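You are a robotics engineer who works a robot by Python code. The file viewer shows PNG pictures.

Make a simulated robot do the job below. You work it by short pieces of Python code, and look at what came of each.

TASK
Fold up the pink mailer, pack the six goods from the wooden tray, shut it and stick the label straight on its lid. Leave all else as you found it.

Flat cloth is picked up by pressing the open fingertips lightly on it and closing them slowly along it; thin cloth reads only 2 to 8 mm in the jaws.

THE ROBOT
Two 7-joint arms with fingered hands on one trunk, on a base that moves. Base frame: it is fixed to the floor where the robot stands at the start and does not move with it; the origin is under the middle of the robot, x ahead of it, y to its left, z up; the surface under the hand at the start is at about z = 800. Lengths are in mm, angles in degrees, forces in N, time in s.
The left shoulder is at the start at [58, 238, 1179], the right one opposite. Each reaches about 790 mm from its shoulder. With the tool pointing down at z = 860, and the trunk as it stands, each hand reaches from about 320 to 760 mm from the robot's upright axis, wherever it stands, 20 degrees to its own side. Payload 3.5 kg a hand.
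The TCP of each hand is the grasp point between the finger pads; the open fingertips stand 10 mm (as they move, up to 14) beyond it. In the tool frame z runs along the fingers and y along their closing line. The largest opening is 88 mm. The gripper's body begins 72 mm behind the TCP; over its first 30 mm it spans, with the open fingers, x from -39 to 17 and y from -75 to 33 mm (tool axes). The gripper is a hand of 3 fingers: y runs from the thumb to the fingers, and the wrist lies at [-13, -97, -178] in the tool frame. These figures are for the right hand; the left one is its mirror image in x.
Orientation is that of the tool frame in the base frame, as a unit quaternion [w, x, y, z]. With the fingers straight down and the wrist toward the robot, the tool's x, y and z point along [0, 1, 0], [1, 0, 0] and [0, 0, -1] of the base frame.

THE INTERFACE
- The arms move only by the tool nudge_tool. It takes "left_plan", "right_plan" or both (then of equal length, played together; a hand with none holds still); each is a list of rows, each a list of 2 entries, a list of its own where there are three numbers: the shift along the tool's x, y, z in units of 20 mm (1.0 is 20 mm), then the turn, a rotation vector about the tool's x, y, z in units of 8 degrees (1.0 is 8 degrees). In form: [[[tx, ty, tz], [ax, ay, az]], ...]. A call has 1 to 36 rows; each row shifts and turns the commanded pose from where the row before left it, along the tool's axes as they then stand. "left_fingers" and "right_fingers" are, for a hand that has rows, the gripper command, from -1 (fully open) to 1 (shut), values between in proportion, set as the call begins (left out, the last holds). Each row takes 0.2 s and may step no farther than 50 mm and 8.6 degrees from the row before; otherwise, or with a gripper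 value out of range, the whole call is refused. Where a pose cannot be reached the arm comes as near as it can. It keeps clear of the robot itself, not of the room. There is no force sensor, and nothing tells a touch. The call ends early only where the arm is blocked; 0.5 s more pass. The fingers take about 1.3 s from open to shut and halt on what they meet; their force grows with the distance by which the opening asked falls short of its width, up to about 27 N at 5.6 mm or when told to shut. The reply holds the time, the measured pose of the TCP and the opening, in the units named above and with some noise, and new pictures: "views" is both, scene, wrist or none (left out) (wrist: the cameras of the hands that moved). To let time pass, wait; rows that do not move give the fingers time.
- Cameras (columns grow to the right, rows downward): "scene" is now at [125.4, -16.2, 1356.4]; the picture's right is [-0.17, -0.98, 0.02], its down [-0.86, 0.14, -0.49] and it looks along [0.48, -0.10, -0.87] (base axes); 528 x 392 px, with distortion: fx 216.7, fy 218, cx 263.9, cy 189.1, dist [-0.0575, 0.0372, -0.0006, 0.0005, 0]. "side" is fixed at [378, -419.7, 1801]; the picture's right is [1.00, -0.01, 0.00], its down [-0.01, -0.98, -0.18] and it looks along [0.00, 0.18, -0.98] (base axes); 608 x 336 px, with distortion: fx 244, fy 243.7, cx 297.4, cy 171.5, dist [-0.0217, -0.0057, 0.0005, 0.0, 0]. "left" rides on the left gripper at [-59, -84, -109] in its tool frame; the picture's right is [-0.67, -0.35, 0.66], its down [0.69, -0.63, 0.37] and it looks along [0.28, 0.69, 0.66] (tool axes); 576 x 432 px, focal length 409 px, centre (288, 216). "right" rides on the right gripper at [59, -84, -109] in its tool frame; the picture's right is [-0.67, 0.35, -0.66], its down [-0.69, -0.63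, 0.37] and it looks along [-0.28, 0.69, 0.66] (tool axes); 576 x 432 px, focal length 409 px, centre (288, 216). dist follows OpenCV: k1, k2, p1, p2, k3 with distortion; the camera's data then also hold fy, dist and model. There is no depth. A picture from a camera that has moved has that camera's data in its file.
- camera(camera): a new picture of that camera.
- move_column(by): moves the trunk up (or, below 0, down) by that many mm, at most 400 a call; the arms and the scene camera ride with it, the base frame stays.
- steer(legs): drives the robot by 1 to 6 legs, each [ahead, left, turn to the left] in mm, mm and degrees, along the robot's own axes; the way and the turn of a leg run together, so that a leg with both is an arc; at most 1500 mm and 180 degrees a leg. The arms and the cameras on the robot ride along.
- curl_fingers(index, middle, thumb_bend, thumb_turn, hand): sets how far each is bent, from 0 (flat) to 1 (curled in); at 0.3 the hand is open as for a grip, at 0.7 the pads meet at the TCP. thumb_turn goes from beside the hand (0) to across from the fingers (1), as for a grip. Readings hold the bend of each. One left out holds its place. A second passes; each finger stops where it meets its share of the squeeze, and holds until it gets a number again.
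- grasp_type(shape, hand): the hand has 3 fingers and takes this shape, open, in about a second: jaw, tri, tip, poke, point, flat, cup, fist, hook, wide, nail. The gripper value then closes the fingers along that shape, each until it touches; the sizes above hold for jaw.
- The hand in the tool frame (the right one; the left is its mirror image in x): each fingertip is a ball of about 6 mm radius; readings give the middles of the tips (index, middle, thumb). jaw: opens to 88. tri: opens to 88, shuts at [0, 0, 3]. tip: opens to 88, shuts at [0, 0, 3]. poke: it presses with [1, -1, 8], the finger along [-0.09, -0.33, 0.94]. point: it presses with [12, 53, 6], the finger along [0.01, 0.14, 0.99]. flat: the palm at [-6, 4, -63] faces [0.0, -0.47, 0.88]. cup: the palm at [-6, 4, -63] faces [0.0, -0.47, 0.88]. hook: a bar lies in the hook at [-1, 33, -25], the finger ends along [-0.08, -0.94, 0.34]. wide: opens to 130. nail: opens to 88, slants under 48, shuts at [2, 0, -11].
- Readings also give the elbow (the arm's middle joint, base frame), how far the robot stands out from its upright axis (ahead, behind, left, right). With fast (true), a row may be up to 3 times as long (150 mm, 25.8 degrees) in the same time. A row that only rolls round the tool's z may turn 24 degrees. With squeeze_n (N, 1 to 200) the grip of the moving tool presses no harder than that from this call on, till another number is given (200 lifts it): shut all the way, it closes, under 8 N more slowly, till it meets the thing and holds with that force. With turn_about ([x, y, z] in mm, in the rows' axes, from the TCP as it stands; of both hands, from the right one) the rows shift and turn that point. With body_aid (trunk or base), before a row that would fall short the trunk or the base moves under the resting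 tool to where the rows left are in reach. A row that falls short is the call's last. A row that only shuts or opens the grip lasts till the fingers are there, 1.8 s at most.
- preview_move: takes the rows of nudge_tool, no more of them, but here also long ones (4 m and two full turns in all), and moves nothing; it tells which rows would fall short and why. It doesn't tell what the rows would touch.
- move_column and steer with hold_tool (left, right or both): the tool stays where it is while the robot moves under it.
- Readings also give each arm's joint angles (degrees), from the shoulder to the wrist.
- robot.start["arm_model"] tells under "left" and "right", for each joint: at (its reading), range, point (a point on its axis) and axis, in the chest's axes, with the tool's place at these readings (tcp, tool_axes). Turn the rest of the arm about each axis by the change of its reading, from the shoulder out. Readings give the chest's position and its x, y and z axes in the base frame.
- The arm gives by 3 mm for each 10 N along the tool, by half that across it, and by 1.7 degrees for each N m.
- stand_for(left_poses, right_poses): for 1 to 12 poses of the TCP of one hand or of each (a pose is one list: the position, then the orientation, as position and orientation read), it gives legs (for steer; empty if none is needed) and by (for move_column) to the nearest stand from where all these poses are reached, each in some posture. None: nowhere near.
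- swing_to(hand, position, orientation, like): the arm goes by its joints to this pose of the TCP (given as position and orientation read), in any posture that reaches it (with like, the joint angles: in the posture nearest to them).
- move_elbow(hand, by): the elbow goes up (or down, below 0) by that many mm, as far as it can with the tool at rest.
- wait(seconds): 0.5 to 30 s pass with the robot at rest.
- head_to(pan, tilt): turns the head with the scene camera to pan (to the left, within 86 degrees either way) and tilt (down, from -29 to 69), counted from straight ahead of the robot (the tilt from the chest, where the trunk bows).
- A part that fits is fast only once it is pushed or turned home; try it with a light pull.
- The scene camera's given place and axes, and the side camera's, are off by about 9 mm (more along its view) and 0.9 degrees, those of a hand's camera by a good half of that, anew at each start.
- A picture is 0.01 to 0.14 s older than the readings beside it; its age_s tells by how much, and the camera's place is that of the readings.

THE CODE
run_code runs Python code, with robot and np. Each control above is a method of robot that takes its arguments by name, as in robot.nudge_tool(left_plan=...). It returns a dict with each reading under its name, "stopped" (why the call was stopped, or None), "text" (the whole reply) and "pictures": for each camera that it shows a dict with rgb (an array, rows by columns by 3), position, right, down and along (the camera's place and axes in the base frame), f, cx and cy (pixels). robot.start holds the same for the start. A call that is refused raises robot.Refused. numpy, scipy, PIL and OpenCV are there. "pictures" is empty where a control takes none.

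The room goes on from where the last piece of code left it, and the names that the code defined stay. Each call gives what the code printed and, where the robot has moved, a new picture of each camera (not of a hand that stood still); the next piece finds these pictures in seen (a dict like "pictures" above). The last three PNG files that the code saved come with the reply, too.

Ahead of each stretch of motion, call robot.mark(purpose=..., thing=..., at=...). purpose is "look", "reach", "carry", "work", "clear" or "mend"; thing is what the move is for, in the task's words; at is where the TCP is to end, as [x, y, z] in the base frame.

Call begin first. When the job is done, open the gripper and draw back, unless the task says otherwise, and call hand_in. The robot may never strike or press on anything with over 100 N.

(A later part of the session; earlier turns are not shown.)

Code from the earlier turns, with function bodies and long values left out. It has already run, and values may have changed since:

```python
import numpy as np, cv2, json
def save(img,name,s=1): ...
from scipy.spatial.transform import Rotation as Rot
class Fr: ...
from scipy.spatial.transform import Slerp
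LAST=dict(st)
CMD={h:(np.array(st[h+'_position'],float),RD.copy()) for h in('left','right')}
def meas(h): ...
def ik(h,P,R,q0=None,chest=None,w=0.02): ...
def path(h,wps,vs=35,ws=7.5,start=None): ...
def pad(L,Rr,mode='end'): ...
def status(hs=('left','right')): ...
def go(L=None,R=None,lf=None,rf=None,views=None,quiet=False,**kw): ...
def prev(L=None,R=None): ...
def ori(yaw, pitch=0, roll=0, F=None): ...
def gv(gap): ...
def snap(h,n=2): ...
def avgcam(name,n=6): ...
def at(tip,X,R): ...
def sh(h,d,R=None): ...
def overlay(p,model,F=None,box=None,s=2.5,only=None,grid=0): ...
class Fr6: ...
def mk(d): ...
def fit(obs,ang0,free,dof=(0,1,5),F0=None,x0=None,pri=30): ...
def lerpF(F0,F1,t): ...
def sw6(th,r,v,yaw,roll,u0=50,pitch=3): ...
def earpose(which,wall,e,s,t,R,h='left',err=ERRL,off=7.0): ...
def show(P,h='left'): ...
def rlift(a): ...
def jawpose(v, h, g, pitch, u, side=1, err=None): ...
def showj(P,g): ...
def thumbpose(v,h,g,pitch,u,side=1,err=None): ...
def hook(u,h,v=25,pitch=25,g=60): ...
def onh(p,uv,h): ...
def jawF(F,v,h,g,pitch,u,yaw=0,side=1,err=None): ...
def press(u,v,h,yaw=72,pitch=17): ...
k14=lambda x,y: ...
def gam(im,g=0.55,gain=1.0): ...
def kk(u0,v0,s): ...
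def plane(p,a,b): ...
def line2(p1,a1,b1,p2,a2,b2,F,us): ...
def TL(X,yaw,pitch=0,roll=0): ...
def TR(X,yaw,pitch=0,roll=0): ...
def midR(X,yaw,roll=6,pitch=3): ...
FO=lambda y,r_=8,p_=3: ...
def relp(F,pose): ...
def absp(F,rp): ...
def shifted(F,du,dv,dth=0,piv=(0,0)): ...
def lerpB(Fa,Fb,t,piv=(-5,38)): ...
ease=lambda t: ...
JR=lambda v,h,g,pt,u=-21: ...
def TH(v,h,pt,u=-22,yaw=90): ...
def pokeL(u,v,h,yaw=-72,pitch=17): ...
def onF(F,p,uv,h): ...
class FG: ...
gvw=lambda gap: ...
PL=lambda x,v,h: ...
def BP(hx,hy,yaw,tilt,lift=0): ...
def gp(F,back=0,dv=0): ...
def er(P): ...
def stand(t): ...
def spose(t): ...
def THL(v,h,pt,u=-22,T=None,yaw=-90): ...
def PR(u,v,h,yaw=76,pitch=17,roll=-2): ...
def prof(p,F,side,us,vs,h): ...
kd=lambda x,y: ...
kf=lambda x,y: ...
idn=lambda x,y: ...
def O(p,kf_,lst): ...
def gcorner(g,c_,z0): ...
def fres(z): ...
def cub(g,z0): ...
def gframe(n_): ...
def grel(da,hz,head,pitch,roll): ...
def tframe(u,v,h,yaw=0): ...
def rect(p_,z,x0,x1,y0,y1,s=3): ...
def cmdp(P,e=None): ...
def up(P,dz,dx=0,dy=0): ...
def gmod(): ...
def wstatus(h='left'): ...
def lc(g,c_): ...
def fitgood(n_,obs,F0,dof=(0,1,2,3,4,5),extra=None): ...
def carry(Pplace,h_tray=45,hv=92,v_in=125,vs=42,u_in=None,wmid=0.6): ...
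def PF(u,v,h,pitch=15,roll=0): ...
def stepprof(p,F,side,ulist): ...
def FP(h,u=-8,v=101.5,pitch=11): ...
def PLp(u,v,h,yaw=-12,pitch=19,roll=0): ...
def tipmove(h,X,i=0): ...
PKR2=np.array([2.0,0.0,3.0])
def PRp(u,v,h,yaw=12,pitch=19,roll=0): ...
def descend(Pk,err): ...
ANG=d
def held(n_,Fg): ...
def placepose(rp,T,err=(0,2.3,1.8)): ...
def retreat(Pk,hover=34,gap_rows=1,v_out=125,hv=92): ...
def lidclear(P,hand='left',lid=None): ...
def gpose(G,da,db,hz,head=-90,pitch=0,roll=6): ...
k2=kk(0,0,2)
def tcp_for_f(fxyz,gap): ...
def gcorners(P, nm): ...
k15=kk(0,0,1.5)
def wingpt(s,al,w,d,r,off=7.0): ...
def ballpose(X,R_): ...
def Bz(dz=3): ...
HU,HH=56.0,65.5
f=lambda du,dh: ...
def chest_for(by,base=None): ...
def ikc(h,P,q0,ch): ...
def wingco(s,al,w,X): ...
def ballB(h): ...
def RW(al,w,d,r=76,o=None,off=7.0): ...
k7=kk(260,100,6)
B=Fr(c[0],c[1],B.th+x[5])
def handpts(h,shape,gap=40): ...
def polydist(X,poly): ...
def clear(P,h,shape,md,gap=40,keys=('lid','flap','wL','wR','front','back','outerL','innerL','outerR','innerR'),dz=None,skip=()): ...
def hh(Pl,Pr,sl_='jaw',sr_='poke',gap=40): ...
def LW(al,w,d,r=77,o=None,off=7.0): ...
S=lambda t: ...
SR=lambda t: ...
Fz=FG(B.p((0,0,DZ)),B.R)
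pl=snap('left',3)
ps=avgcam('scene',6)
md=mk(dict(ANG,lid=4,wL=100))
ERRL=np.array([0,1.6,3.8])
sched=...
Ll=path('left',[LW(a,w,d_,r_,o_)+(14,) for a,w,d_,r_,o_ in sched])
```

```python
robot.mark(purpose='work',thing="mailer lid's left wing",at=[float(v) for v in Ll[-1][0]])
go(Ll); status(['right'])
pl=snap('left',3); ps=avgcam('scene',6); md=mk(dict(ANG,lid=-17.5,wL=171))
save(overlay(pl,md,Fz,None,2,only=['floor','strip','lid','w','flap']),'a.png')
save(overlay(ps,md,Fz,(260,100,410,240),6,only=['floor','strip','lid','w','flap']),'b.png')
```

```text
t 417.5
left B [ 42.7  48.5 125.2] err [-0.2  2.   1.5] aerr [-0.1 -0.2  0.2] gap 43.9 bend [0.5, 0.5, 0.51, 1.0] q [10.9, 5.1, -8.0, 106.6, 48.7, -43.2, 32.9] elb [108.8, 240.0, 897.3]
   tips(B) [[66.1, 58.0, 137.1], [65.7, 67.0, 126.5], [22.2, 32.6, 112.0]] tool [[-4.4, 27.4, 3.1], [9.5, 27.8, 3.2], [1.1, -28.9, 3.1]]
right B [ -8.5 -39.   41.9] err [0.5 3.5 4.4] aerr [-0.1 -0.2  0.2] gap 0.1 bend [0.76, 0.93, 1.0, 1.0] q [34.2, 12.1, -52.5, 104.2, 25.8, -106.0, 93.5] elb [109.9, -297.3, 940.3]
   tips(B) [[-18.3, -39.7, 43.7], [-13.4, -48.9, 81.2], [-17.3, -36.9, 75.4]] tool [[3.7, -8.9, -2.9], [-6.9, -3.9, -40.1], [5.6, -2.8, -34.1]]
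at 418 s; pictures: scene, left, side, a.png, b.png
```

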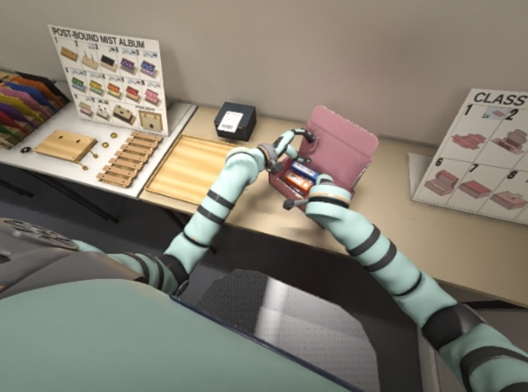

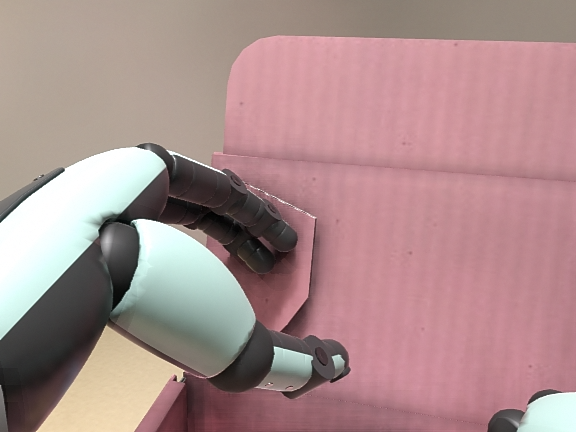

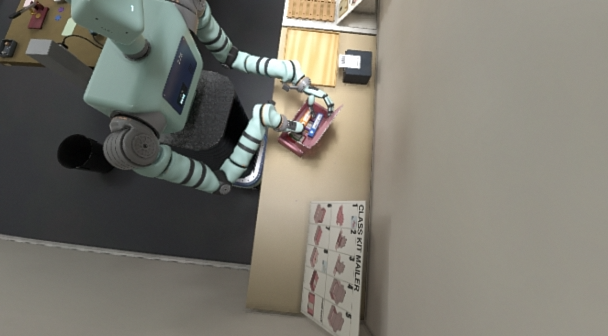

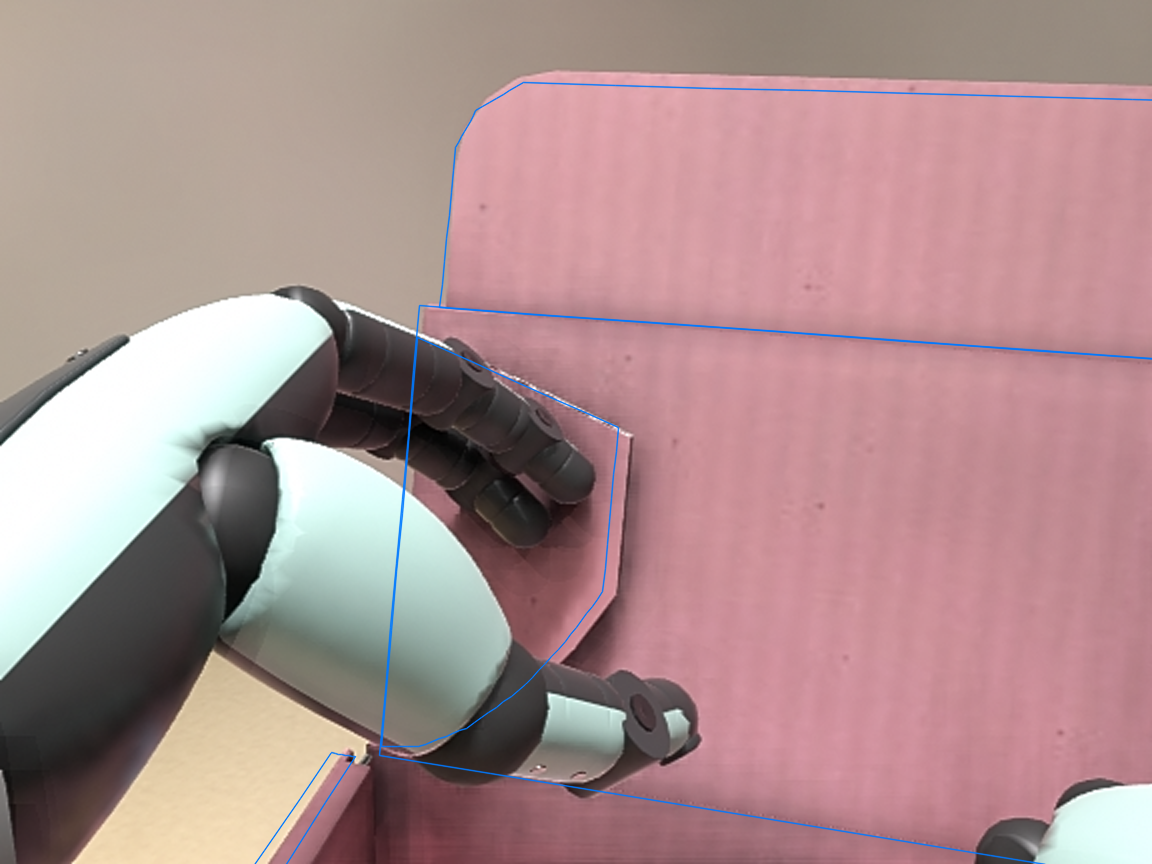

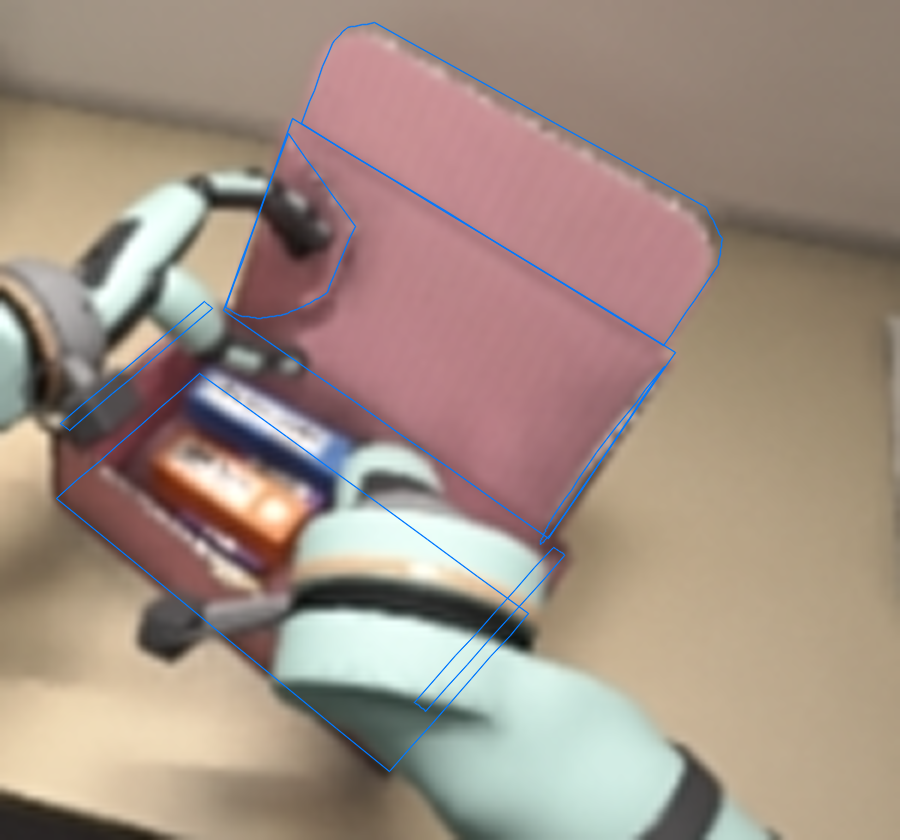

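```python
PKL=np.array([-5,27.5,3.2]); ERRL=np.array([-0.5,0,0.5])
sched=[(-15,152,42,75,7.5,(2,33,-49)),(-11,126,43,77,8,(-1,27,-46)),(-9,101,45,80,9,(-3,21,-42)),(-9,83,47,86,14,(-4,15,-36))]
Ll=path('left',[LW(a,w,d_,r_,o_,off=f_)+(22,) for a,w,d_,r_,f_,o_ in sched],ws=8); print([B.inv(P[0]).round(0).tolist() for P in Ll])
robot.mark(purpose='clear',thing="mailer lid's left wing",at=[float(v) for v in Ll[-1][0]])
go(Ll); status(['right'])
pl=snap('left',3); ps=avgcam('scene',6); pr=snap('right',2); md=mk(dict(ANG,lid=-9,wL=87))
save(overlay(pl,md,Fz,None,2,only=['floor','strip','lid','w','flap']),'a.png')
save(overlay(ps,md,Fz,(260,100,410,240),6,only=['floor','strip','lid','w','flap']),'b.png'); save(pr['rgb'],'c.png',1.5)
```

```text
[[26.0, 57.0, 130.0], [16.0, 66.0, 133.0], [6.0, 75.0, 136.0], [2.0, 86.0, 138.0], [-3.0, 98.0, 141.0], [-2.0, 109.0, 145.0], [-2.0, 120.0, 149.0]]
t 420.2
left B [ -3.7 121.3 150.9] err [-2.   1.1  2.2] aerr [-0.1 -0.3  0.5] gap 44.1 bend [0.5, 0.5, 0.51, 1.0] q [24.8, 40.2, -13.6, 104.1, 88.3, -63.1, 32.4] elb [211.3, 377.1, 984.0]
   tips(B) [[24.2, 117.6, 157.2], [24.6, 129.7, 148.8], [-31.0, 117.7, 141.6]] tool [[-5.2, 28.1, 3.6], [9.5, 27.8, 3.2], [1.1, -28.9, 3.1]]
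right B [ -8.3 -38.8  41.6] err [0.7 3.6 4.1] aerr [-0.1 -0.2  0.2] gap 0.1 bend [0.76, 0.93, 1.0, 1.0] q [34.1, 12.1, -52.6, 104.2, 25.7, -105.9, 93.5] elb [112.5, -294.2, 940.8]
   tips(B) [[-18.5, -40.0, 43.7], [-13.2, -48.8, 80.9], [-17.1, -36.8, 75.1]] tool [[3.4, -9.3, -3.3], [-6.9, -3.9, -40.1], [5.6, -2.8, -34.1]]
at 420 s; pictures: scene, left, side, a.png, b.png, c.png
```

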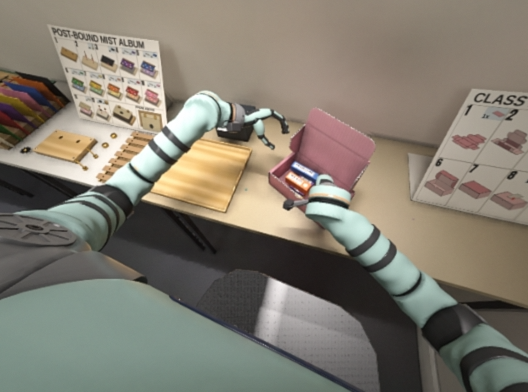

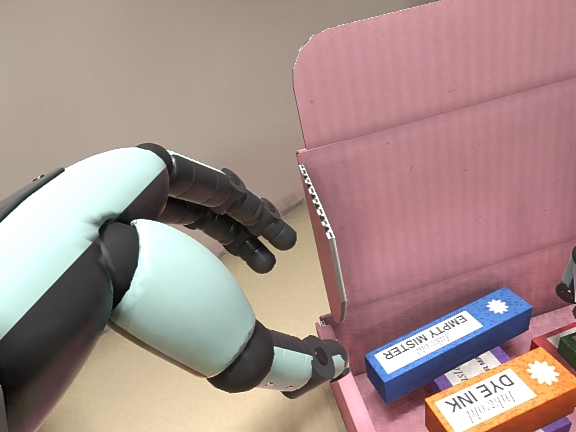

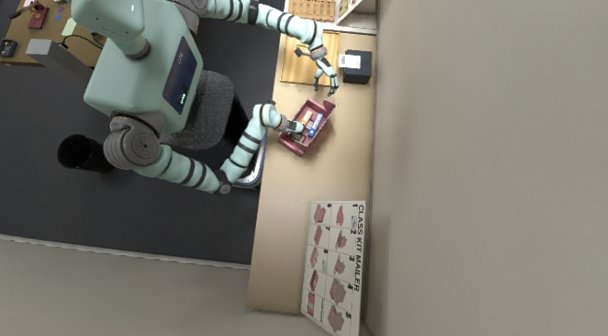

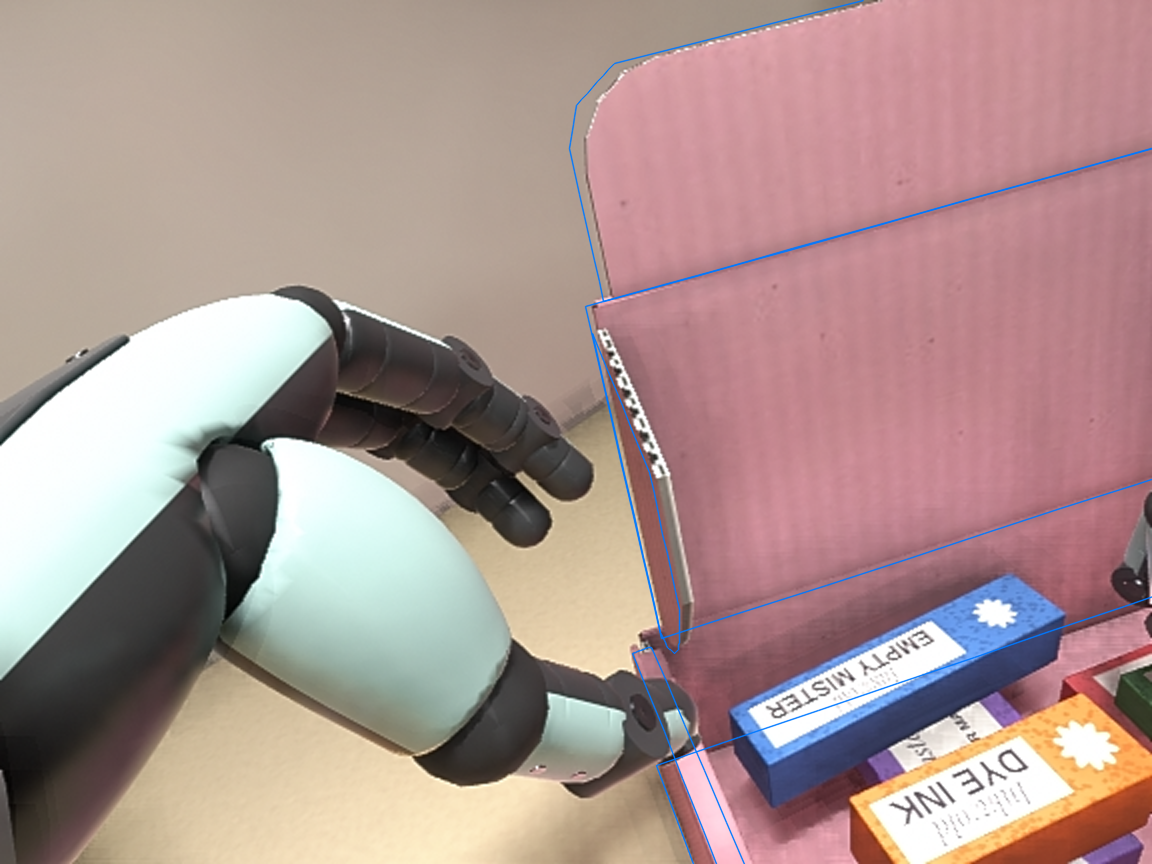

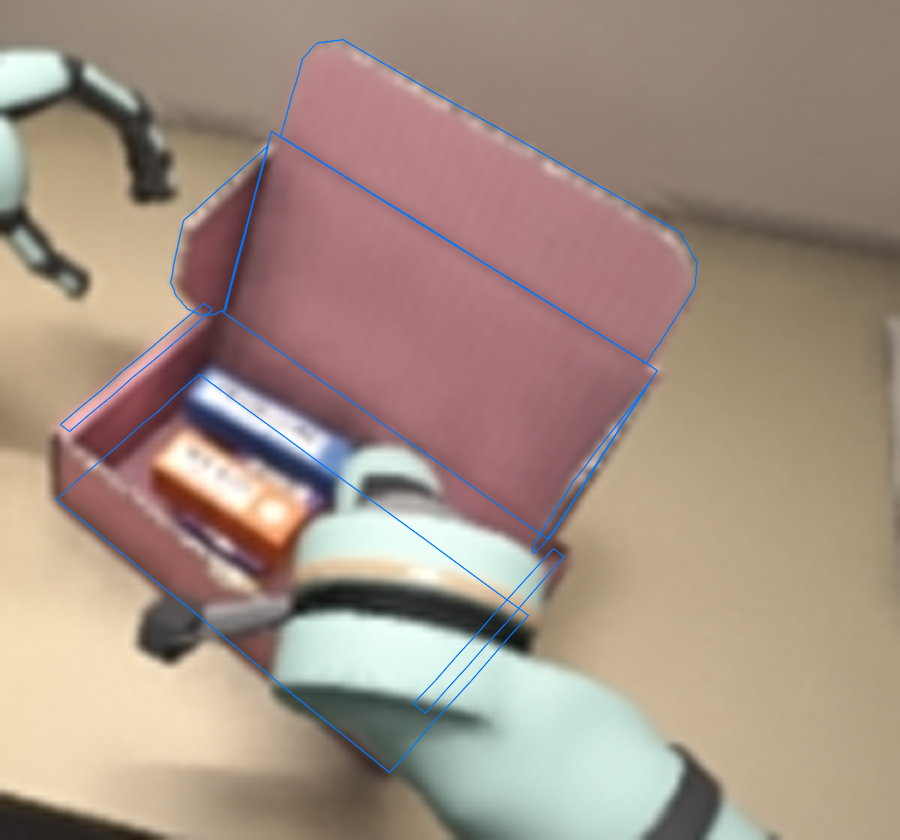

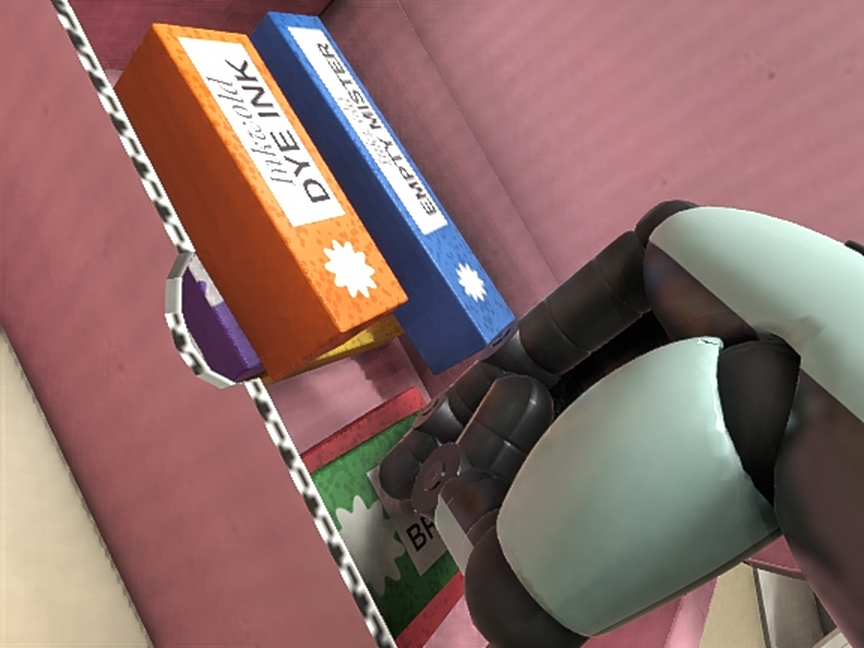

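```python
obs=[(pl,k2(*uv),n,i) for n,i,uv in [('lid',1,(594,305)),('wL',7,(603,331)),('wL',6,(662,473)),('wL',5,(688,603)),('flap',0,(612,297))]]
obs+=[(ps,k7(*uv),n,i) for n,i,uv in [('lid',2,(656,370)),('wL',6,(188,226)),('lid',1,(272,134)),('floor',3,(56,500)),('floor',2,(390,775)),('outerL',2,(53,432))]]
obs+=[(pr,k15(*uv),n,i) for n,i,uv in [('front',2,(190,252)),('front',8,(256,380))]]
x,d=fit(obs,dict(ANG,lid=-9,wL=88),['lid','wL'],dof=(0,1,2,5),F0=B)
Fn=Fr6(B,x); c=Fn.p((0,0,0)); B=Fr(c[0],c[1],B.th+x[5]); ANG.update(d); DZ=x[2]; HH=61.5+DZ; print(c,B.th); md=mk(ANG)
def flappt(al,th,d,v=0,off=0.0):
    a=np.radians(al); t=np.radians(al+th)
    return np.array([HU-108.5*np.sin(a)-d*np.sin(t)-off*np.cos(t),v,HH+108.5*np.cos(a)+d*np.cos(t)-off*np.sin(t)])
al=ANG['lid']
L0=CMD['left']; ERRL=np.array([0,1.5,1.5])
Lp=at(np.array([0,0,2.5]),flappt(al,0,42,-2)-ERRL,ori(0,al,0)); sl=Slerp([0,1],Rot.from_matrix([L0[1],Lp[1]])); S=lambda t:sl(t).as_matrix(); XP=B.inv(Lp[0]); print(XP)
Ll=path('left',[(B.p((10,135,172)),S(0.15),28),(B.p((50,135,203)),S(0.4),28),(B.p((XP[0]-4,118,XP[2]+4)),S(0.62),26),(B.p((XP[0],70,XP[2]+4)),S(0.9),28),(B.p((XP[0],14,XP[2]+1)),S(1),28),Lp+(16,)],ws=8)
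R0=CMD['right']; ERRR=np.array([0,3,0.5]); Re=at(PKR2,np.array([65.5,-1,53])-ERRR,ori(80,25,26)); sr=Slerp([0,1],Rot.from_matrix([R0[1],Re[1]])); SR=lambda t:sr(t).as_matrix()
Rr=path('right',[up(R0,12)+(12,),(B.p((-14,-46,78)),SR(0.03),30),(B.p((-32,-88,104)),SR(0.2),30),(B.p((-18,-142,106)),SR(0.42),32),(B.p((42,-160,92)),SR(0.7),34),(B.p((88,-122,68)),SR(0.95),34),(B.p((82,-50,55)),SR(1),36),(B.p((72,-12,54)),SR(1),28),Re+(10,)],ws=8)
n=max(len(Ll),len(Rr)); Ll=[L0]*(n-len(Ll))+Ll if n>len(Ll) else Ll; Ll,Rr=pad(Ll,Rr); print(len(Ll)); prev(Ll,Rr)
for a,b in zip(Ll,Rr): print(B.inv(a[0]).round(0),clear(a,'left','jaw',md,44),B.inv(b[0]).round(0),clear(b,'right','poke',md),hh(a,b,gap=44))
```

```text
pose [-0.8 -1.3  1.7  0.   0.  -0.5] {'lid': -8.7, 'wL': 88.4} res [0.4 0.8 0.5 1.  0.6 1.5 0.7 0.2 0.2 0.7 0.6 0.7 1.2]
[420.78125001 -46.6516693  801.7480974 ] -35.26437891003325
[ 79.01537476  -3.5        213.00712201]
17
every row is in reach
left fingertips at the last pose, as now bent (base frame): [[503.0, -113.0, 1008.0], [511.0, -101.0, 1008.0], [460.0, -76.0, 1016.0]]
right fingertips at the last pose, as now bent (base frame): [[466.0, -93.0, 853.0], [476.0, -118.0, 881.0], [470.0, -107.0, 881.0]]
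[ -2. 122. 149.] (13, 0, 'wL') [ -8. -41.  49.] (16, 7, 'front') (132, 8, 9)
[ -2. 122. 149.] (13, 0, 'wL') [-14. -46.  78.] (34, 9, 'wR') (136, 8, 9)
[ -2. 122. 149.] (13, 0, 'wL') [-23. -67.  91.] (22, 9, 'wR') (159, 8, 2)
[ -2. 122. 149.] (13, 0, 'wL') [-32. -88. 104.] (18, 4, 'wR') (179, 8, 2)
[  4. 128. 160.] (21, 0, 'wL') [ -25. -115.  105.] (14, 2, 'wR') (214, 8, 2)
[ 10. 135. 172.] (31, 0, 'wL') [ -18. -142.  106.] (26, 2, 'wR') (249, 8, 2)
[ 30. 135. 188.] (34, 0, 'lid') [   2. -148.  101.] (28, 2, 'wR') (259, 8, 2)
[ 50. 135. 203.] (31, 0, 'flap') [  22. -154.   97.] (36, 2, 'wR') (270, 8, 2)
[ 63. 127. 210.] (24, 0, 'flap') [  42. -160.   92.] (44, 2, 'wR') (270, 0, 2)
[ 75. 118. 217.] (24, 0, 'flap') [  65. -141.   80.] (28, 0, 'outerR') (250, 0, 2)
[ 77.  94. 217.] (16, 0, 'flap') [  88. -122.   68.] (24, 0, 'outerR') (214, 0, 3)
[ 79.  70. 217.] (18, 0, 'flap') [ 86. -98.  64.] (20, 0, 'wR') (173, 0, 3)
[ 79.  51. 216.] (19, 1, 'flap') [ 84. -74.  59.] (15, 7, 'lid') (140, 0, 3)
[ 79.  33. 215.] (19, 1, 'flap') [ 82. -50.  55.] (10, 7, 'lid') (109, 0, 9)
[ 79.  14. 214.] (19, 1, 'flap') [ 77. -31.  54.] (5, 7, 'lid') (83, 0, 9)
[ 79.   5. 214.] (19, 0, 'flap') [ 72. -12.  54.] (0, 7, 'lid') (70, 0, 9)
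[ 79.  -3. 213.] (19, 0, 'flap') [68. -6. 54.] (-3, 7, 'lid') (65, 0, 9)
at 420 s; pictures: scene, side
```

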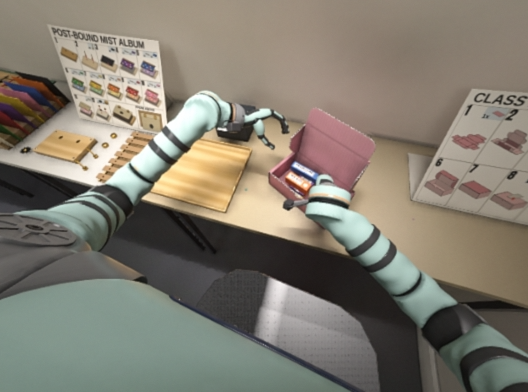

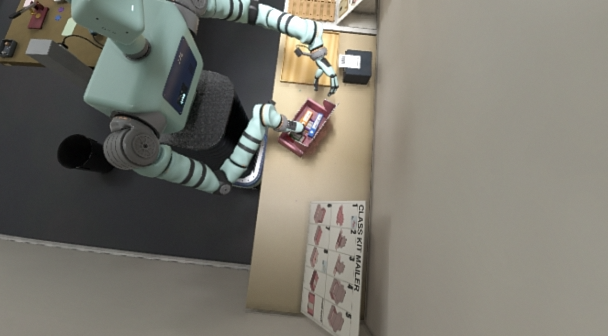

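```python
q0=np.array(LAST['right_joint angles'])
for o_ in [(90,25,28),(100,25,25),(100,30,32),(110,30,25),(110,35,35),(95,35,35),(120,35,20)]:
    P=at(PKR2,np.array([65.5,-1,53]),ori(*o_)); q,e1,e2=ik('right',P[0],P[1],np.array([55,45,-50,100,60,-50,20.]))
    print(o_,[clear(P,'right','poke',mk(dict(ANG,lid=a_)),skip=(0,)) for a_ in(-14,-9,40)],q.round(0),round(e1),'wrist',(P[0]+P[1]@np.array([-13,-97,-178])).round(0),'cam',B.inv(P[0]+P[1]@np.array([59,-84,-109])).round(0))
```

```text
(90, 25, 28) [(3, 7, 'lid'), (3, 14, 'wR'), (11, 1, 'back')] [ 44.  16. -28.  60. 111. -66. -25.] 0 wrist [ 437. -261.  955.] cam [  46. -124.  138.]
(100, 25, 25) [(6, 1, 'lid'), (7, 14, 'wR'), (10, 1, 'back')] [ 50.  12. -24.  49. 116. -79. -33.] 0 wrist [ 463. -262.  958.] cam [  64. -127.  137.]
(100, 30, 32) [(8, 1, 'lid'), (9, 1, 'lid'), (12, 1, 'back')] [ 50.  10. -18.  43. 120. -83. -34.] 0 wrist [ 463. -273.  937.] cam [  69. -131.  130.]
(110, 30, 25) [(6, 1, 'lid'), (7, 1, 'lid'), (10, 1, 'back')] [ 57.   6. -13.  29. 120. -94. -44.] 0 wrist [ 485. -269.  945.] cam [  83. -132.  127.]
(110, 35, 35) [(9, 1, 'lid'), (10, 1, 'lid'), (12, 1, 'lid')] [ 63.   4.  -3.  11. 121. -98. -46.] 4 wrist [ 489. -279.  920.] cam [  91. -133.  121.]
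(95, 35, 35) [(7, 7, 'lid'), (8, 7, 'lid'), (10, 7, 'back')] [ 43.  10. -17.  51. 119. -74. -33.] 0 wrist [ 438. -277.  920.] cam [  55. -135.  121.]
(120, 35, 20) [(3, 2, 'lid'), (5, 1, 'lid'), (9, 1, 'back')] [  65.    4.   -7.   11.  122. -102.  -59.] 6 wrist [ 502. -272.  935.] cam [  99. -136.  113.]
at 420 s; pictures: none, as the robot has not moved
```

```python
Re=at(PKR2,np.array([65.0,-1,53])-ERRR,ori(100,28,28)); sr=Slerp([0,1],Rot.from_matrix([R0[1],Re[1]])); SR=lambda t:sr(t).as_matrix()
Rr=path('right',[up(R0,12)+(12,),(B.p((-14,-46,78)),SR(0.03),30),(B.p((-34,-88,104)),SR(0.18),30),(B.p((-20,-142,106)),SR(0.36),32),(B.p((42,-160,92)),SR(0.62),34),(B.p((92,-122,68)),SR(0.9),34),(B.p((88,-55,55)),SR(1),36),(B.p((75,-14,54)),SR(1),28),Re+(10,)],ws=8)
Ll=path('left',[(B.p((10,135,172)),S(0.15),20),(B.p((50,135,203)),S(0.4),22),(B.p((XP[0]-4,118,XP[2]+4)),S(0.62),18),(B.p((XP[0],70,XP[2]+4)),S(0.9),22),(B.p((XP[0],14,XP[2]+1)),S(1),22),Lp+(12,)],ws=8)
Ll,Rr=pad(Ll,Rr); print(len(Ll),[clear(b,'right','poke',md)[0] for b in Rr],[clear(a,'left','jaw',md,44)[0] for a in Ll],min(hh(a,b,gap=44) for a,b in zip(Ll,Rr)))
prev(Ll,Rr)
print([(b[0]+b[1]@np.array([-13,-97,-178])).round(0).tolist() for b in Rr[::2]])
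```

```text
18 [16, 34, 22, 20, 15, 26, 26, 33, 41, 30, 25, 28, 24, 22, 15, 9, 5, 2] [21, 31, 35, 33, 31, 24, 24, 17, 17, 18, 19, 19, 19, 19, 19, 19, 19, 19] (65, 0, 9)
every row is in reach
left fingertips at the last pose, as now bent (base frame): [[503.0, -113.0, 1008.0], [511.0, -101.0, 1008.0], [460.0, -76.0, 1016.0]]
right fingertips at the last pose, as now bent (base frame): [[468.0, -95.0, 853.0], [486.0, -117.0, 879.0], [476.0, -108.0, 880.0]]
[[272.0, -71.0, 1014.0], [243.0, -108.0, 1054.0], [218.0, -184.0, 1062.0], [235.0, -266.0, 1048.0], [283.0, -333.0, 1024.0], [354.0, -360.0, 990.0], [419.0, -347.0, 960.0], [453.0, -302.0, 947.0], [459.0, -276.0, 946.0]]
at 420 s; pictures: scene, side
```

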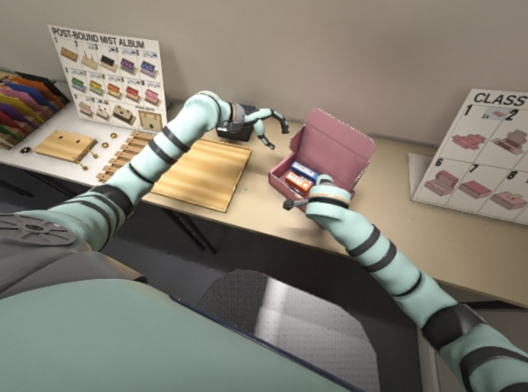

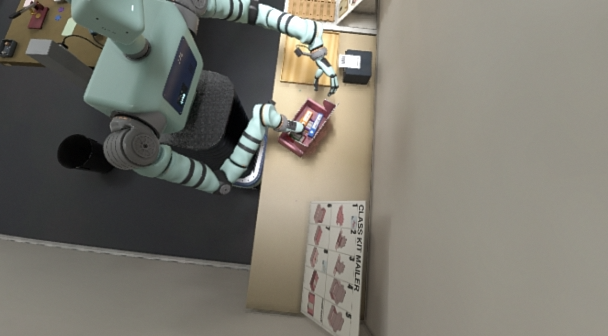

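```python
robot.mark(purpose='reach',thing="mailer lid's front flap",at=[float(v) for v in Lp[0]])
go(Ll,Rr)
pl=snap('left',3); ps=avgcam('scene',6); pr=snap('right',3); pd_=avgcam('side',8); Fz=FG(B.p((0,0,DZ)),B.R)
save(overlay(pl,md,Fz,None,1.5,only=['floor','strip','lid','w','flap']),'a.png')
save(overlay(ps,md,Fz,(260,100,410,240),6,only=['floor','strip','lid','w','flap']),'b.png'); save(overlay(pr,md,Fz,None,1.5,only=['floor','back','lid','w','flap']),'c.png')
```

```text
t 424.9
left B [ 79.1  -1.5 214.6] err [0.1 2.  1.6] aerr [-0.2 -0.1  0.5] gap 44.1 bend [0.5, 0.5, 0.51, 1.0] q [71.8, 28.2, -47.3, 91.5, 85.2, -107.4, 76.1] elb [354.9, 221.6, 1119.8]
   tips(B) [[106.4, -6.5, 206.9], [106.0, 8.2, 207.3], [50.0, -0.6, 215.8]] tool [[-5.2, 28.1, 3.6], [9.5, 27.8, 3.2], [1.1, -28.9, 3.1]]
right B [70.  -2.9 51.9] err [ 1.8  2.  -2. ] aerr [-0.4 -0.3  0.2] gap 0.1 bend [0.71, 0.93, 1.0, 1.0] q [52.1, 18.9, -40.1, 49.9, 133.0, -69.8, -38.5] elb [190.0, -324.0, 1015.5]
   tips(B) [[67.2, -3.5, 50.3], [95.3, -20.7, 78.6], [81.6, -19.3, 80.1]] tool [[1.8, -1.4, 2.4], [-6.9, -3.9, -40.1], [5.6, -2.8, -34.1]]
at 425 s; pictures: scene, right, left, side, a.png, b.png, c.png
```

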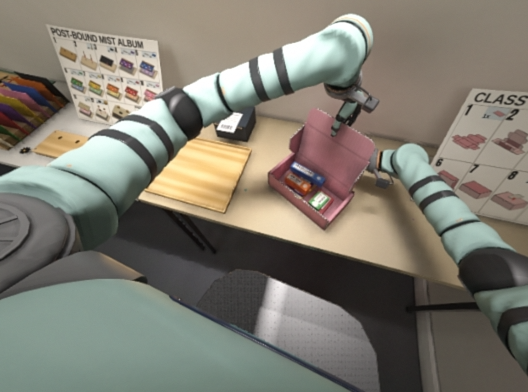

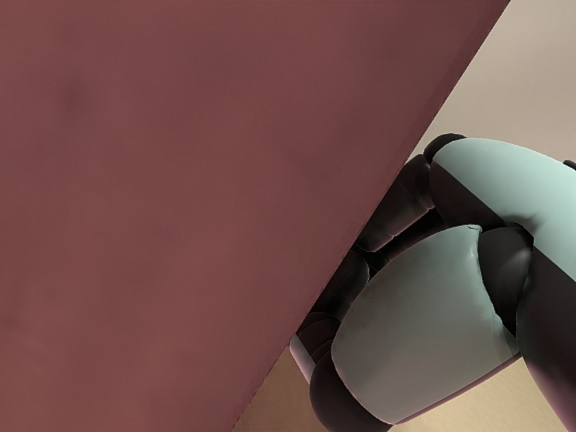

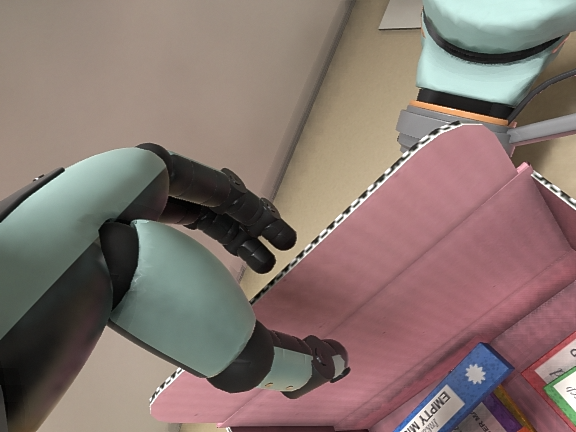

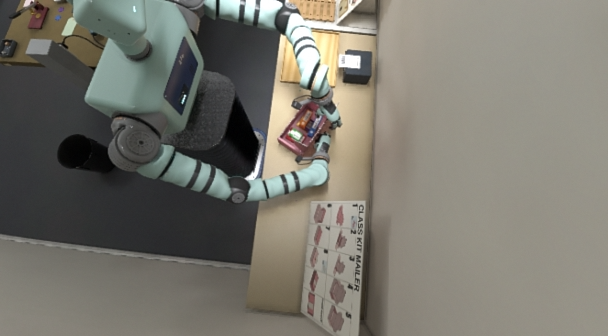

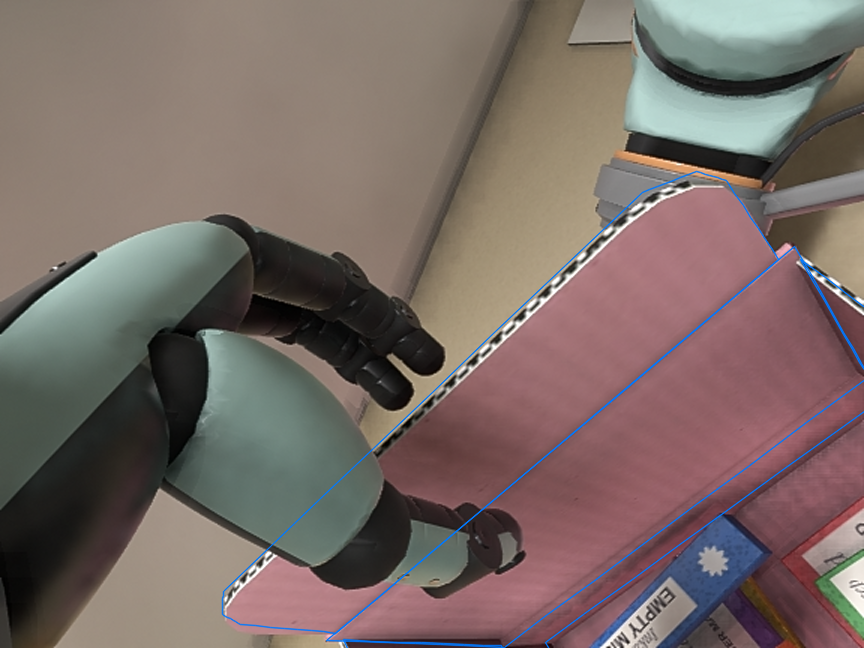

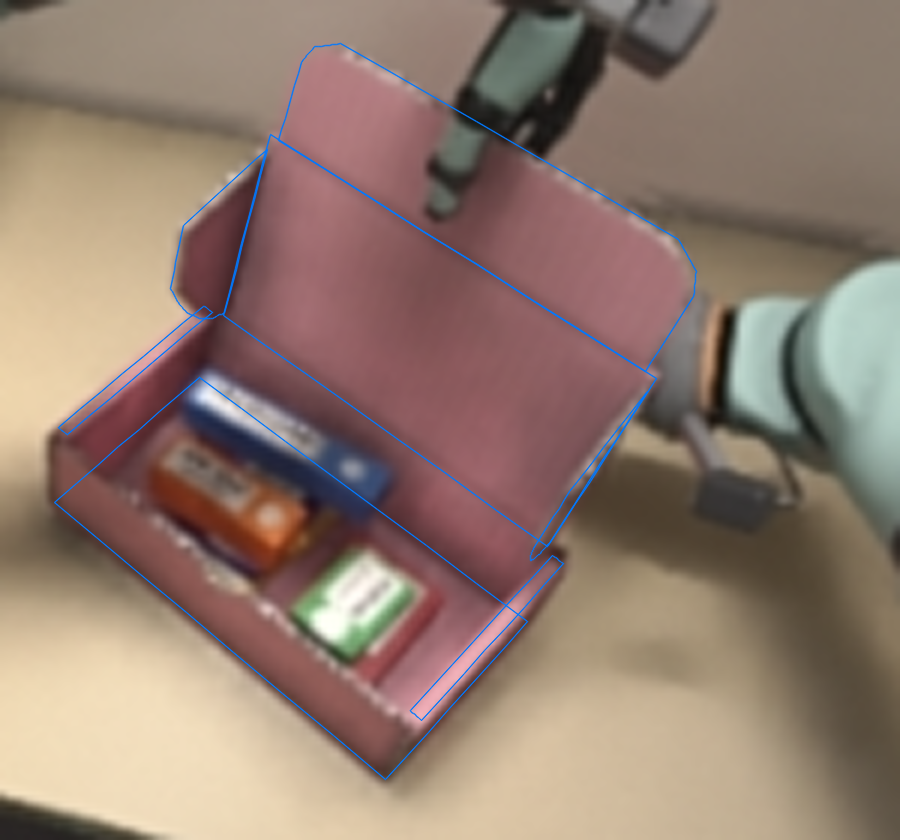

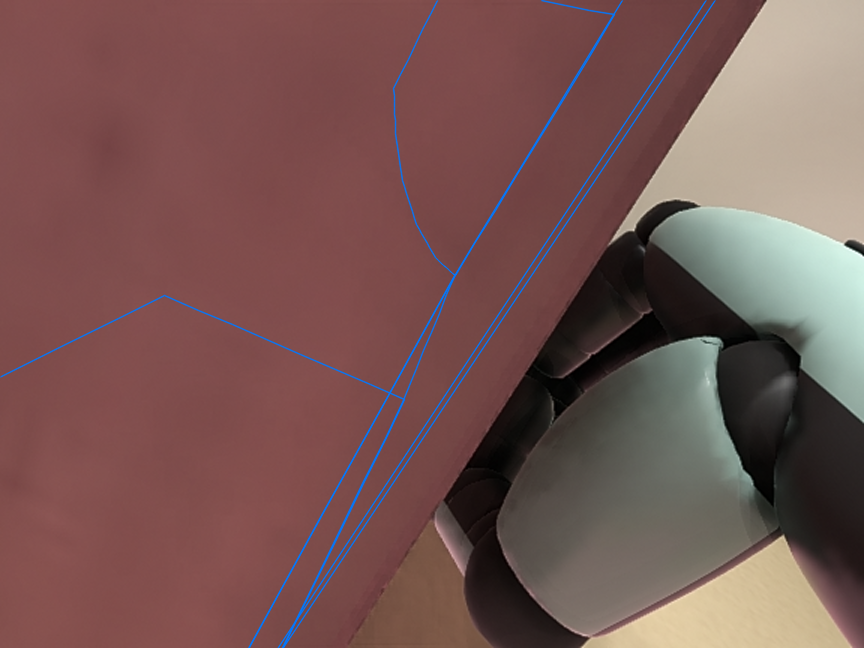

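```python
robot.mark(purpose='work',thing="mailer lid's front flap",at=[float(v) for v in B.p(flappt(-5,68,42,-2))])
go([CMD['left']],[sh('right',B.R@np.array([-2.5,0,1.5]))],lf=1.0)
def LF(al,th,d=42,pitch=None): return at(np.array([0,0,2.5]),flappt(al,th,d,-2)-ERRL,ori(0,al+th if pitch is None else pitch,0))
Ll=[LF(a,t,42,p_) for a,t,p_ in [(-8.7,5,-1),(-8.4,12,7),(-8,20,15),(-7.5,28,23),(-7,36,31),(-6.5,44,39),(-6,52,47),(-5.5,60,55),(-5,68,63)]]
prev(Ll)
pl=snap('left',2); save(overlay(pl,md,Fz,None,1.5,only=['floor','strip','lid','w','flap']),'a.png')
```

```text
t 425.5
left B [ 79.1  -1.5 214.6] err [0.1 2.  1.6] aerr [-0.2 -0.   0.5] gap 33.5 bend [0.55, 0.56, 0.54, 1.0] q [71.8, 28.2, -47.3, 91.4, 85.2, -107.4, 76.1] elb [354.9, 221.6, 1119.8]
   tips(B) [[100.8, -5.9, 208.4], [99.8, 7.6, 208.2], [53.6, -1.4, 215.4]] tool [[-4.6, 22.4, 2.9], [8.9, 21.5, 3.2], [0.3, -25.3, 3.0]]
right B [68.7 -0.1 53.7] err [ 2.5  3.3 -1.7] aerr [-0.4 -0.3  0.2] gap 0.1 bend [0.71, 0.93, 1.0, 1.0] q [52.0, 18.9, -40.2, 50.3, 132.8, -69.5, -38.2] elb [190.0, -324.0, 1015.5]
   tips(B) [[65.4, 1.5, 54.0], [94.0, -18.0, 80.4], [80.3, -16.6, 81.9]] tool [[2.8, 1.4, 2.0], [-6.9, -3.9, -40.1], [5.6, -2.8, -34.1]]
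every row is in reach
left fingertips at the last pose, as now bent (base frame): [[447.0, -74.0, 1010.0], [455.0, -62.0, 1009.0], [433.0, -58.0, 970.0]]
at 426 s; pictures: scene, left, side, a.png
```

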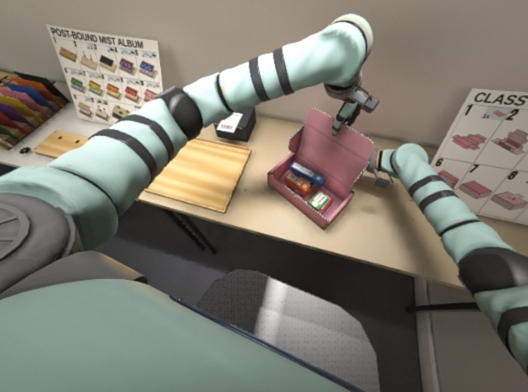

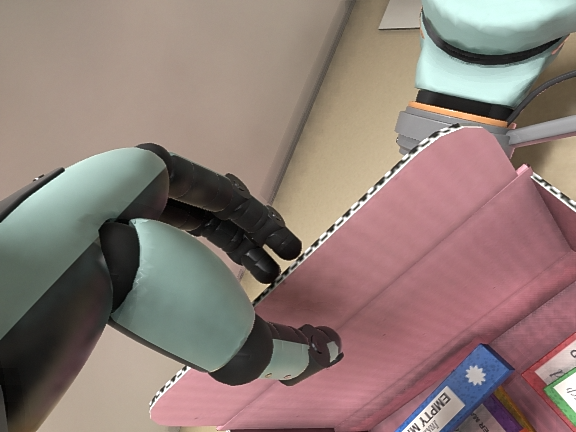

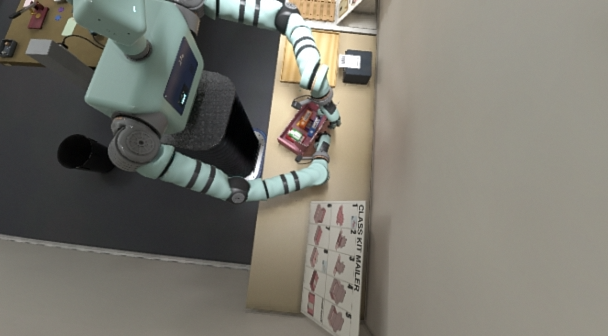

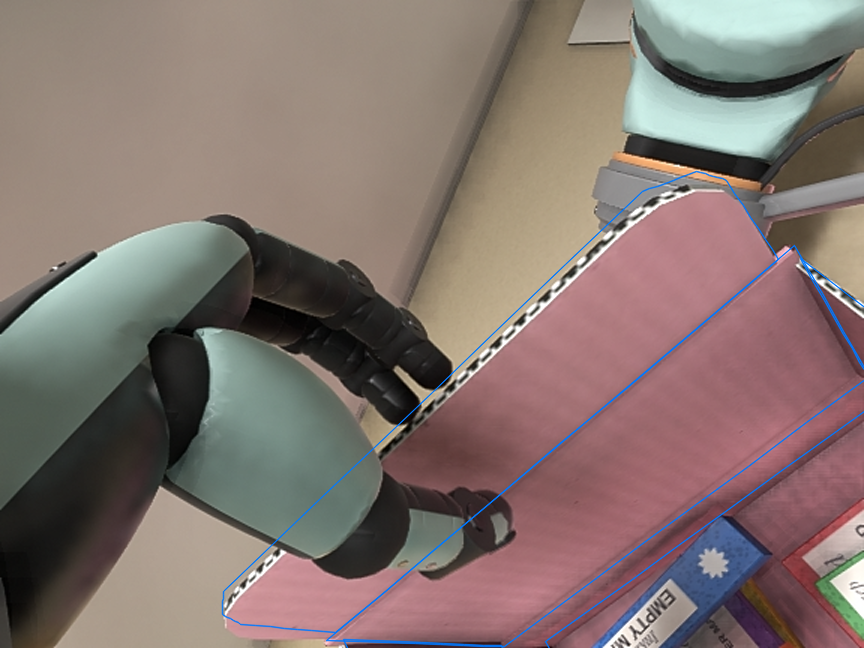

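```python
go([CMD['left']],lf=1.0)
if LAST['left_finger_gap']<4:
    go(Ll); status(['right'])
pl=snap('left',3); ps=avgcam('scene',6); md=mk(dict(ANG,lid=-5,flap=68))
save(overlay(pl,md,Fz,None,1.5,only=['floor','strip','lid','w','flap']),'a.png')
save(overlay(ps,md,Fz,(260,100,410,240),6,only=['floor','strip','lid','w','flap']),'b.png')
```

```text
t 427.2
left B [ 79.   -1.5 214.2] err [-0.   2.   1.2] aerr [-0.2 -0.   0.5] gap 0.0 bend [0.71, 0.7, 0.7, 1.0] q [71.8, 28.1, -47.3, 91.4, 85.2, -107.4, 76.1] elb [354.9, 221.6, 1119.8]
   tips(B) [[83.7, -6.4, 210.2], [83.7, 9.8, 208.7], [73.4, -0.7, 212.0]] tool [[-4.9, 5.2, 3.3], [11.3, 5.6, 4.7], [0.9, -5.2, 3.0]]
t 429.5
left B [ 22.5  -2.5 198.3] err [-3.3  1.   8.3] aerr [-0.  -0.4  0.4] gap 0.0 bend [0.66, 0.66, 0.7, 1.0] q [26.0, 34.3, -51.8, 119.8, -42.5, -50.3, 98.2] elb [205.5, 342.4, 957.6]
   tips(B) [[29.3, -8.7, 205.1], [31.4, 3.3, 203.7], [23.7, -3.5, 197.6]] tool [[-6.2, 9.1, 3.0], [5.8, 8.8, 5.6], [-1.0, -0.1, 1.4]]
right B [67.8 -0.  53.5] err [ 1.6  3.4 -1.9] aerr [-0.4 -0.3  0.2] gap 0.1 bend [0.71, 0.93, 1.0, 1.0] q [52.3, 18.6, -40.1, 49.3, 133.1, -69.9, -38.5] elb [191.9, -323.5, 1014.1]
   tips(B) [[64.8, -0.6, 52.2], [93.1, -17.9, 80.2], [79.3, -16.5, 81.7]] tool [[2.1, -1.2, 2.3], [-6.9, -3.9, -40.1], [5.6, -2.8, -34.1]]
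at 430 s; pictures: scene, left, side, a.png, b.png
```

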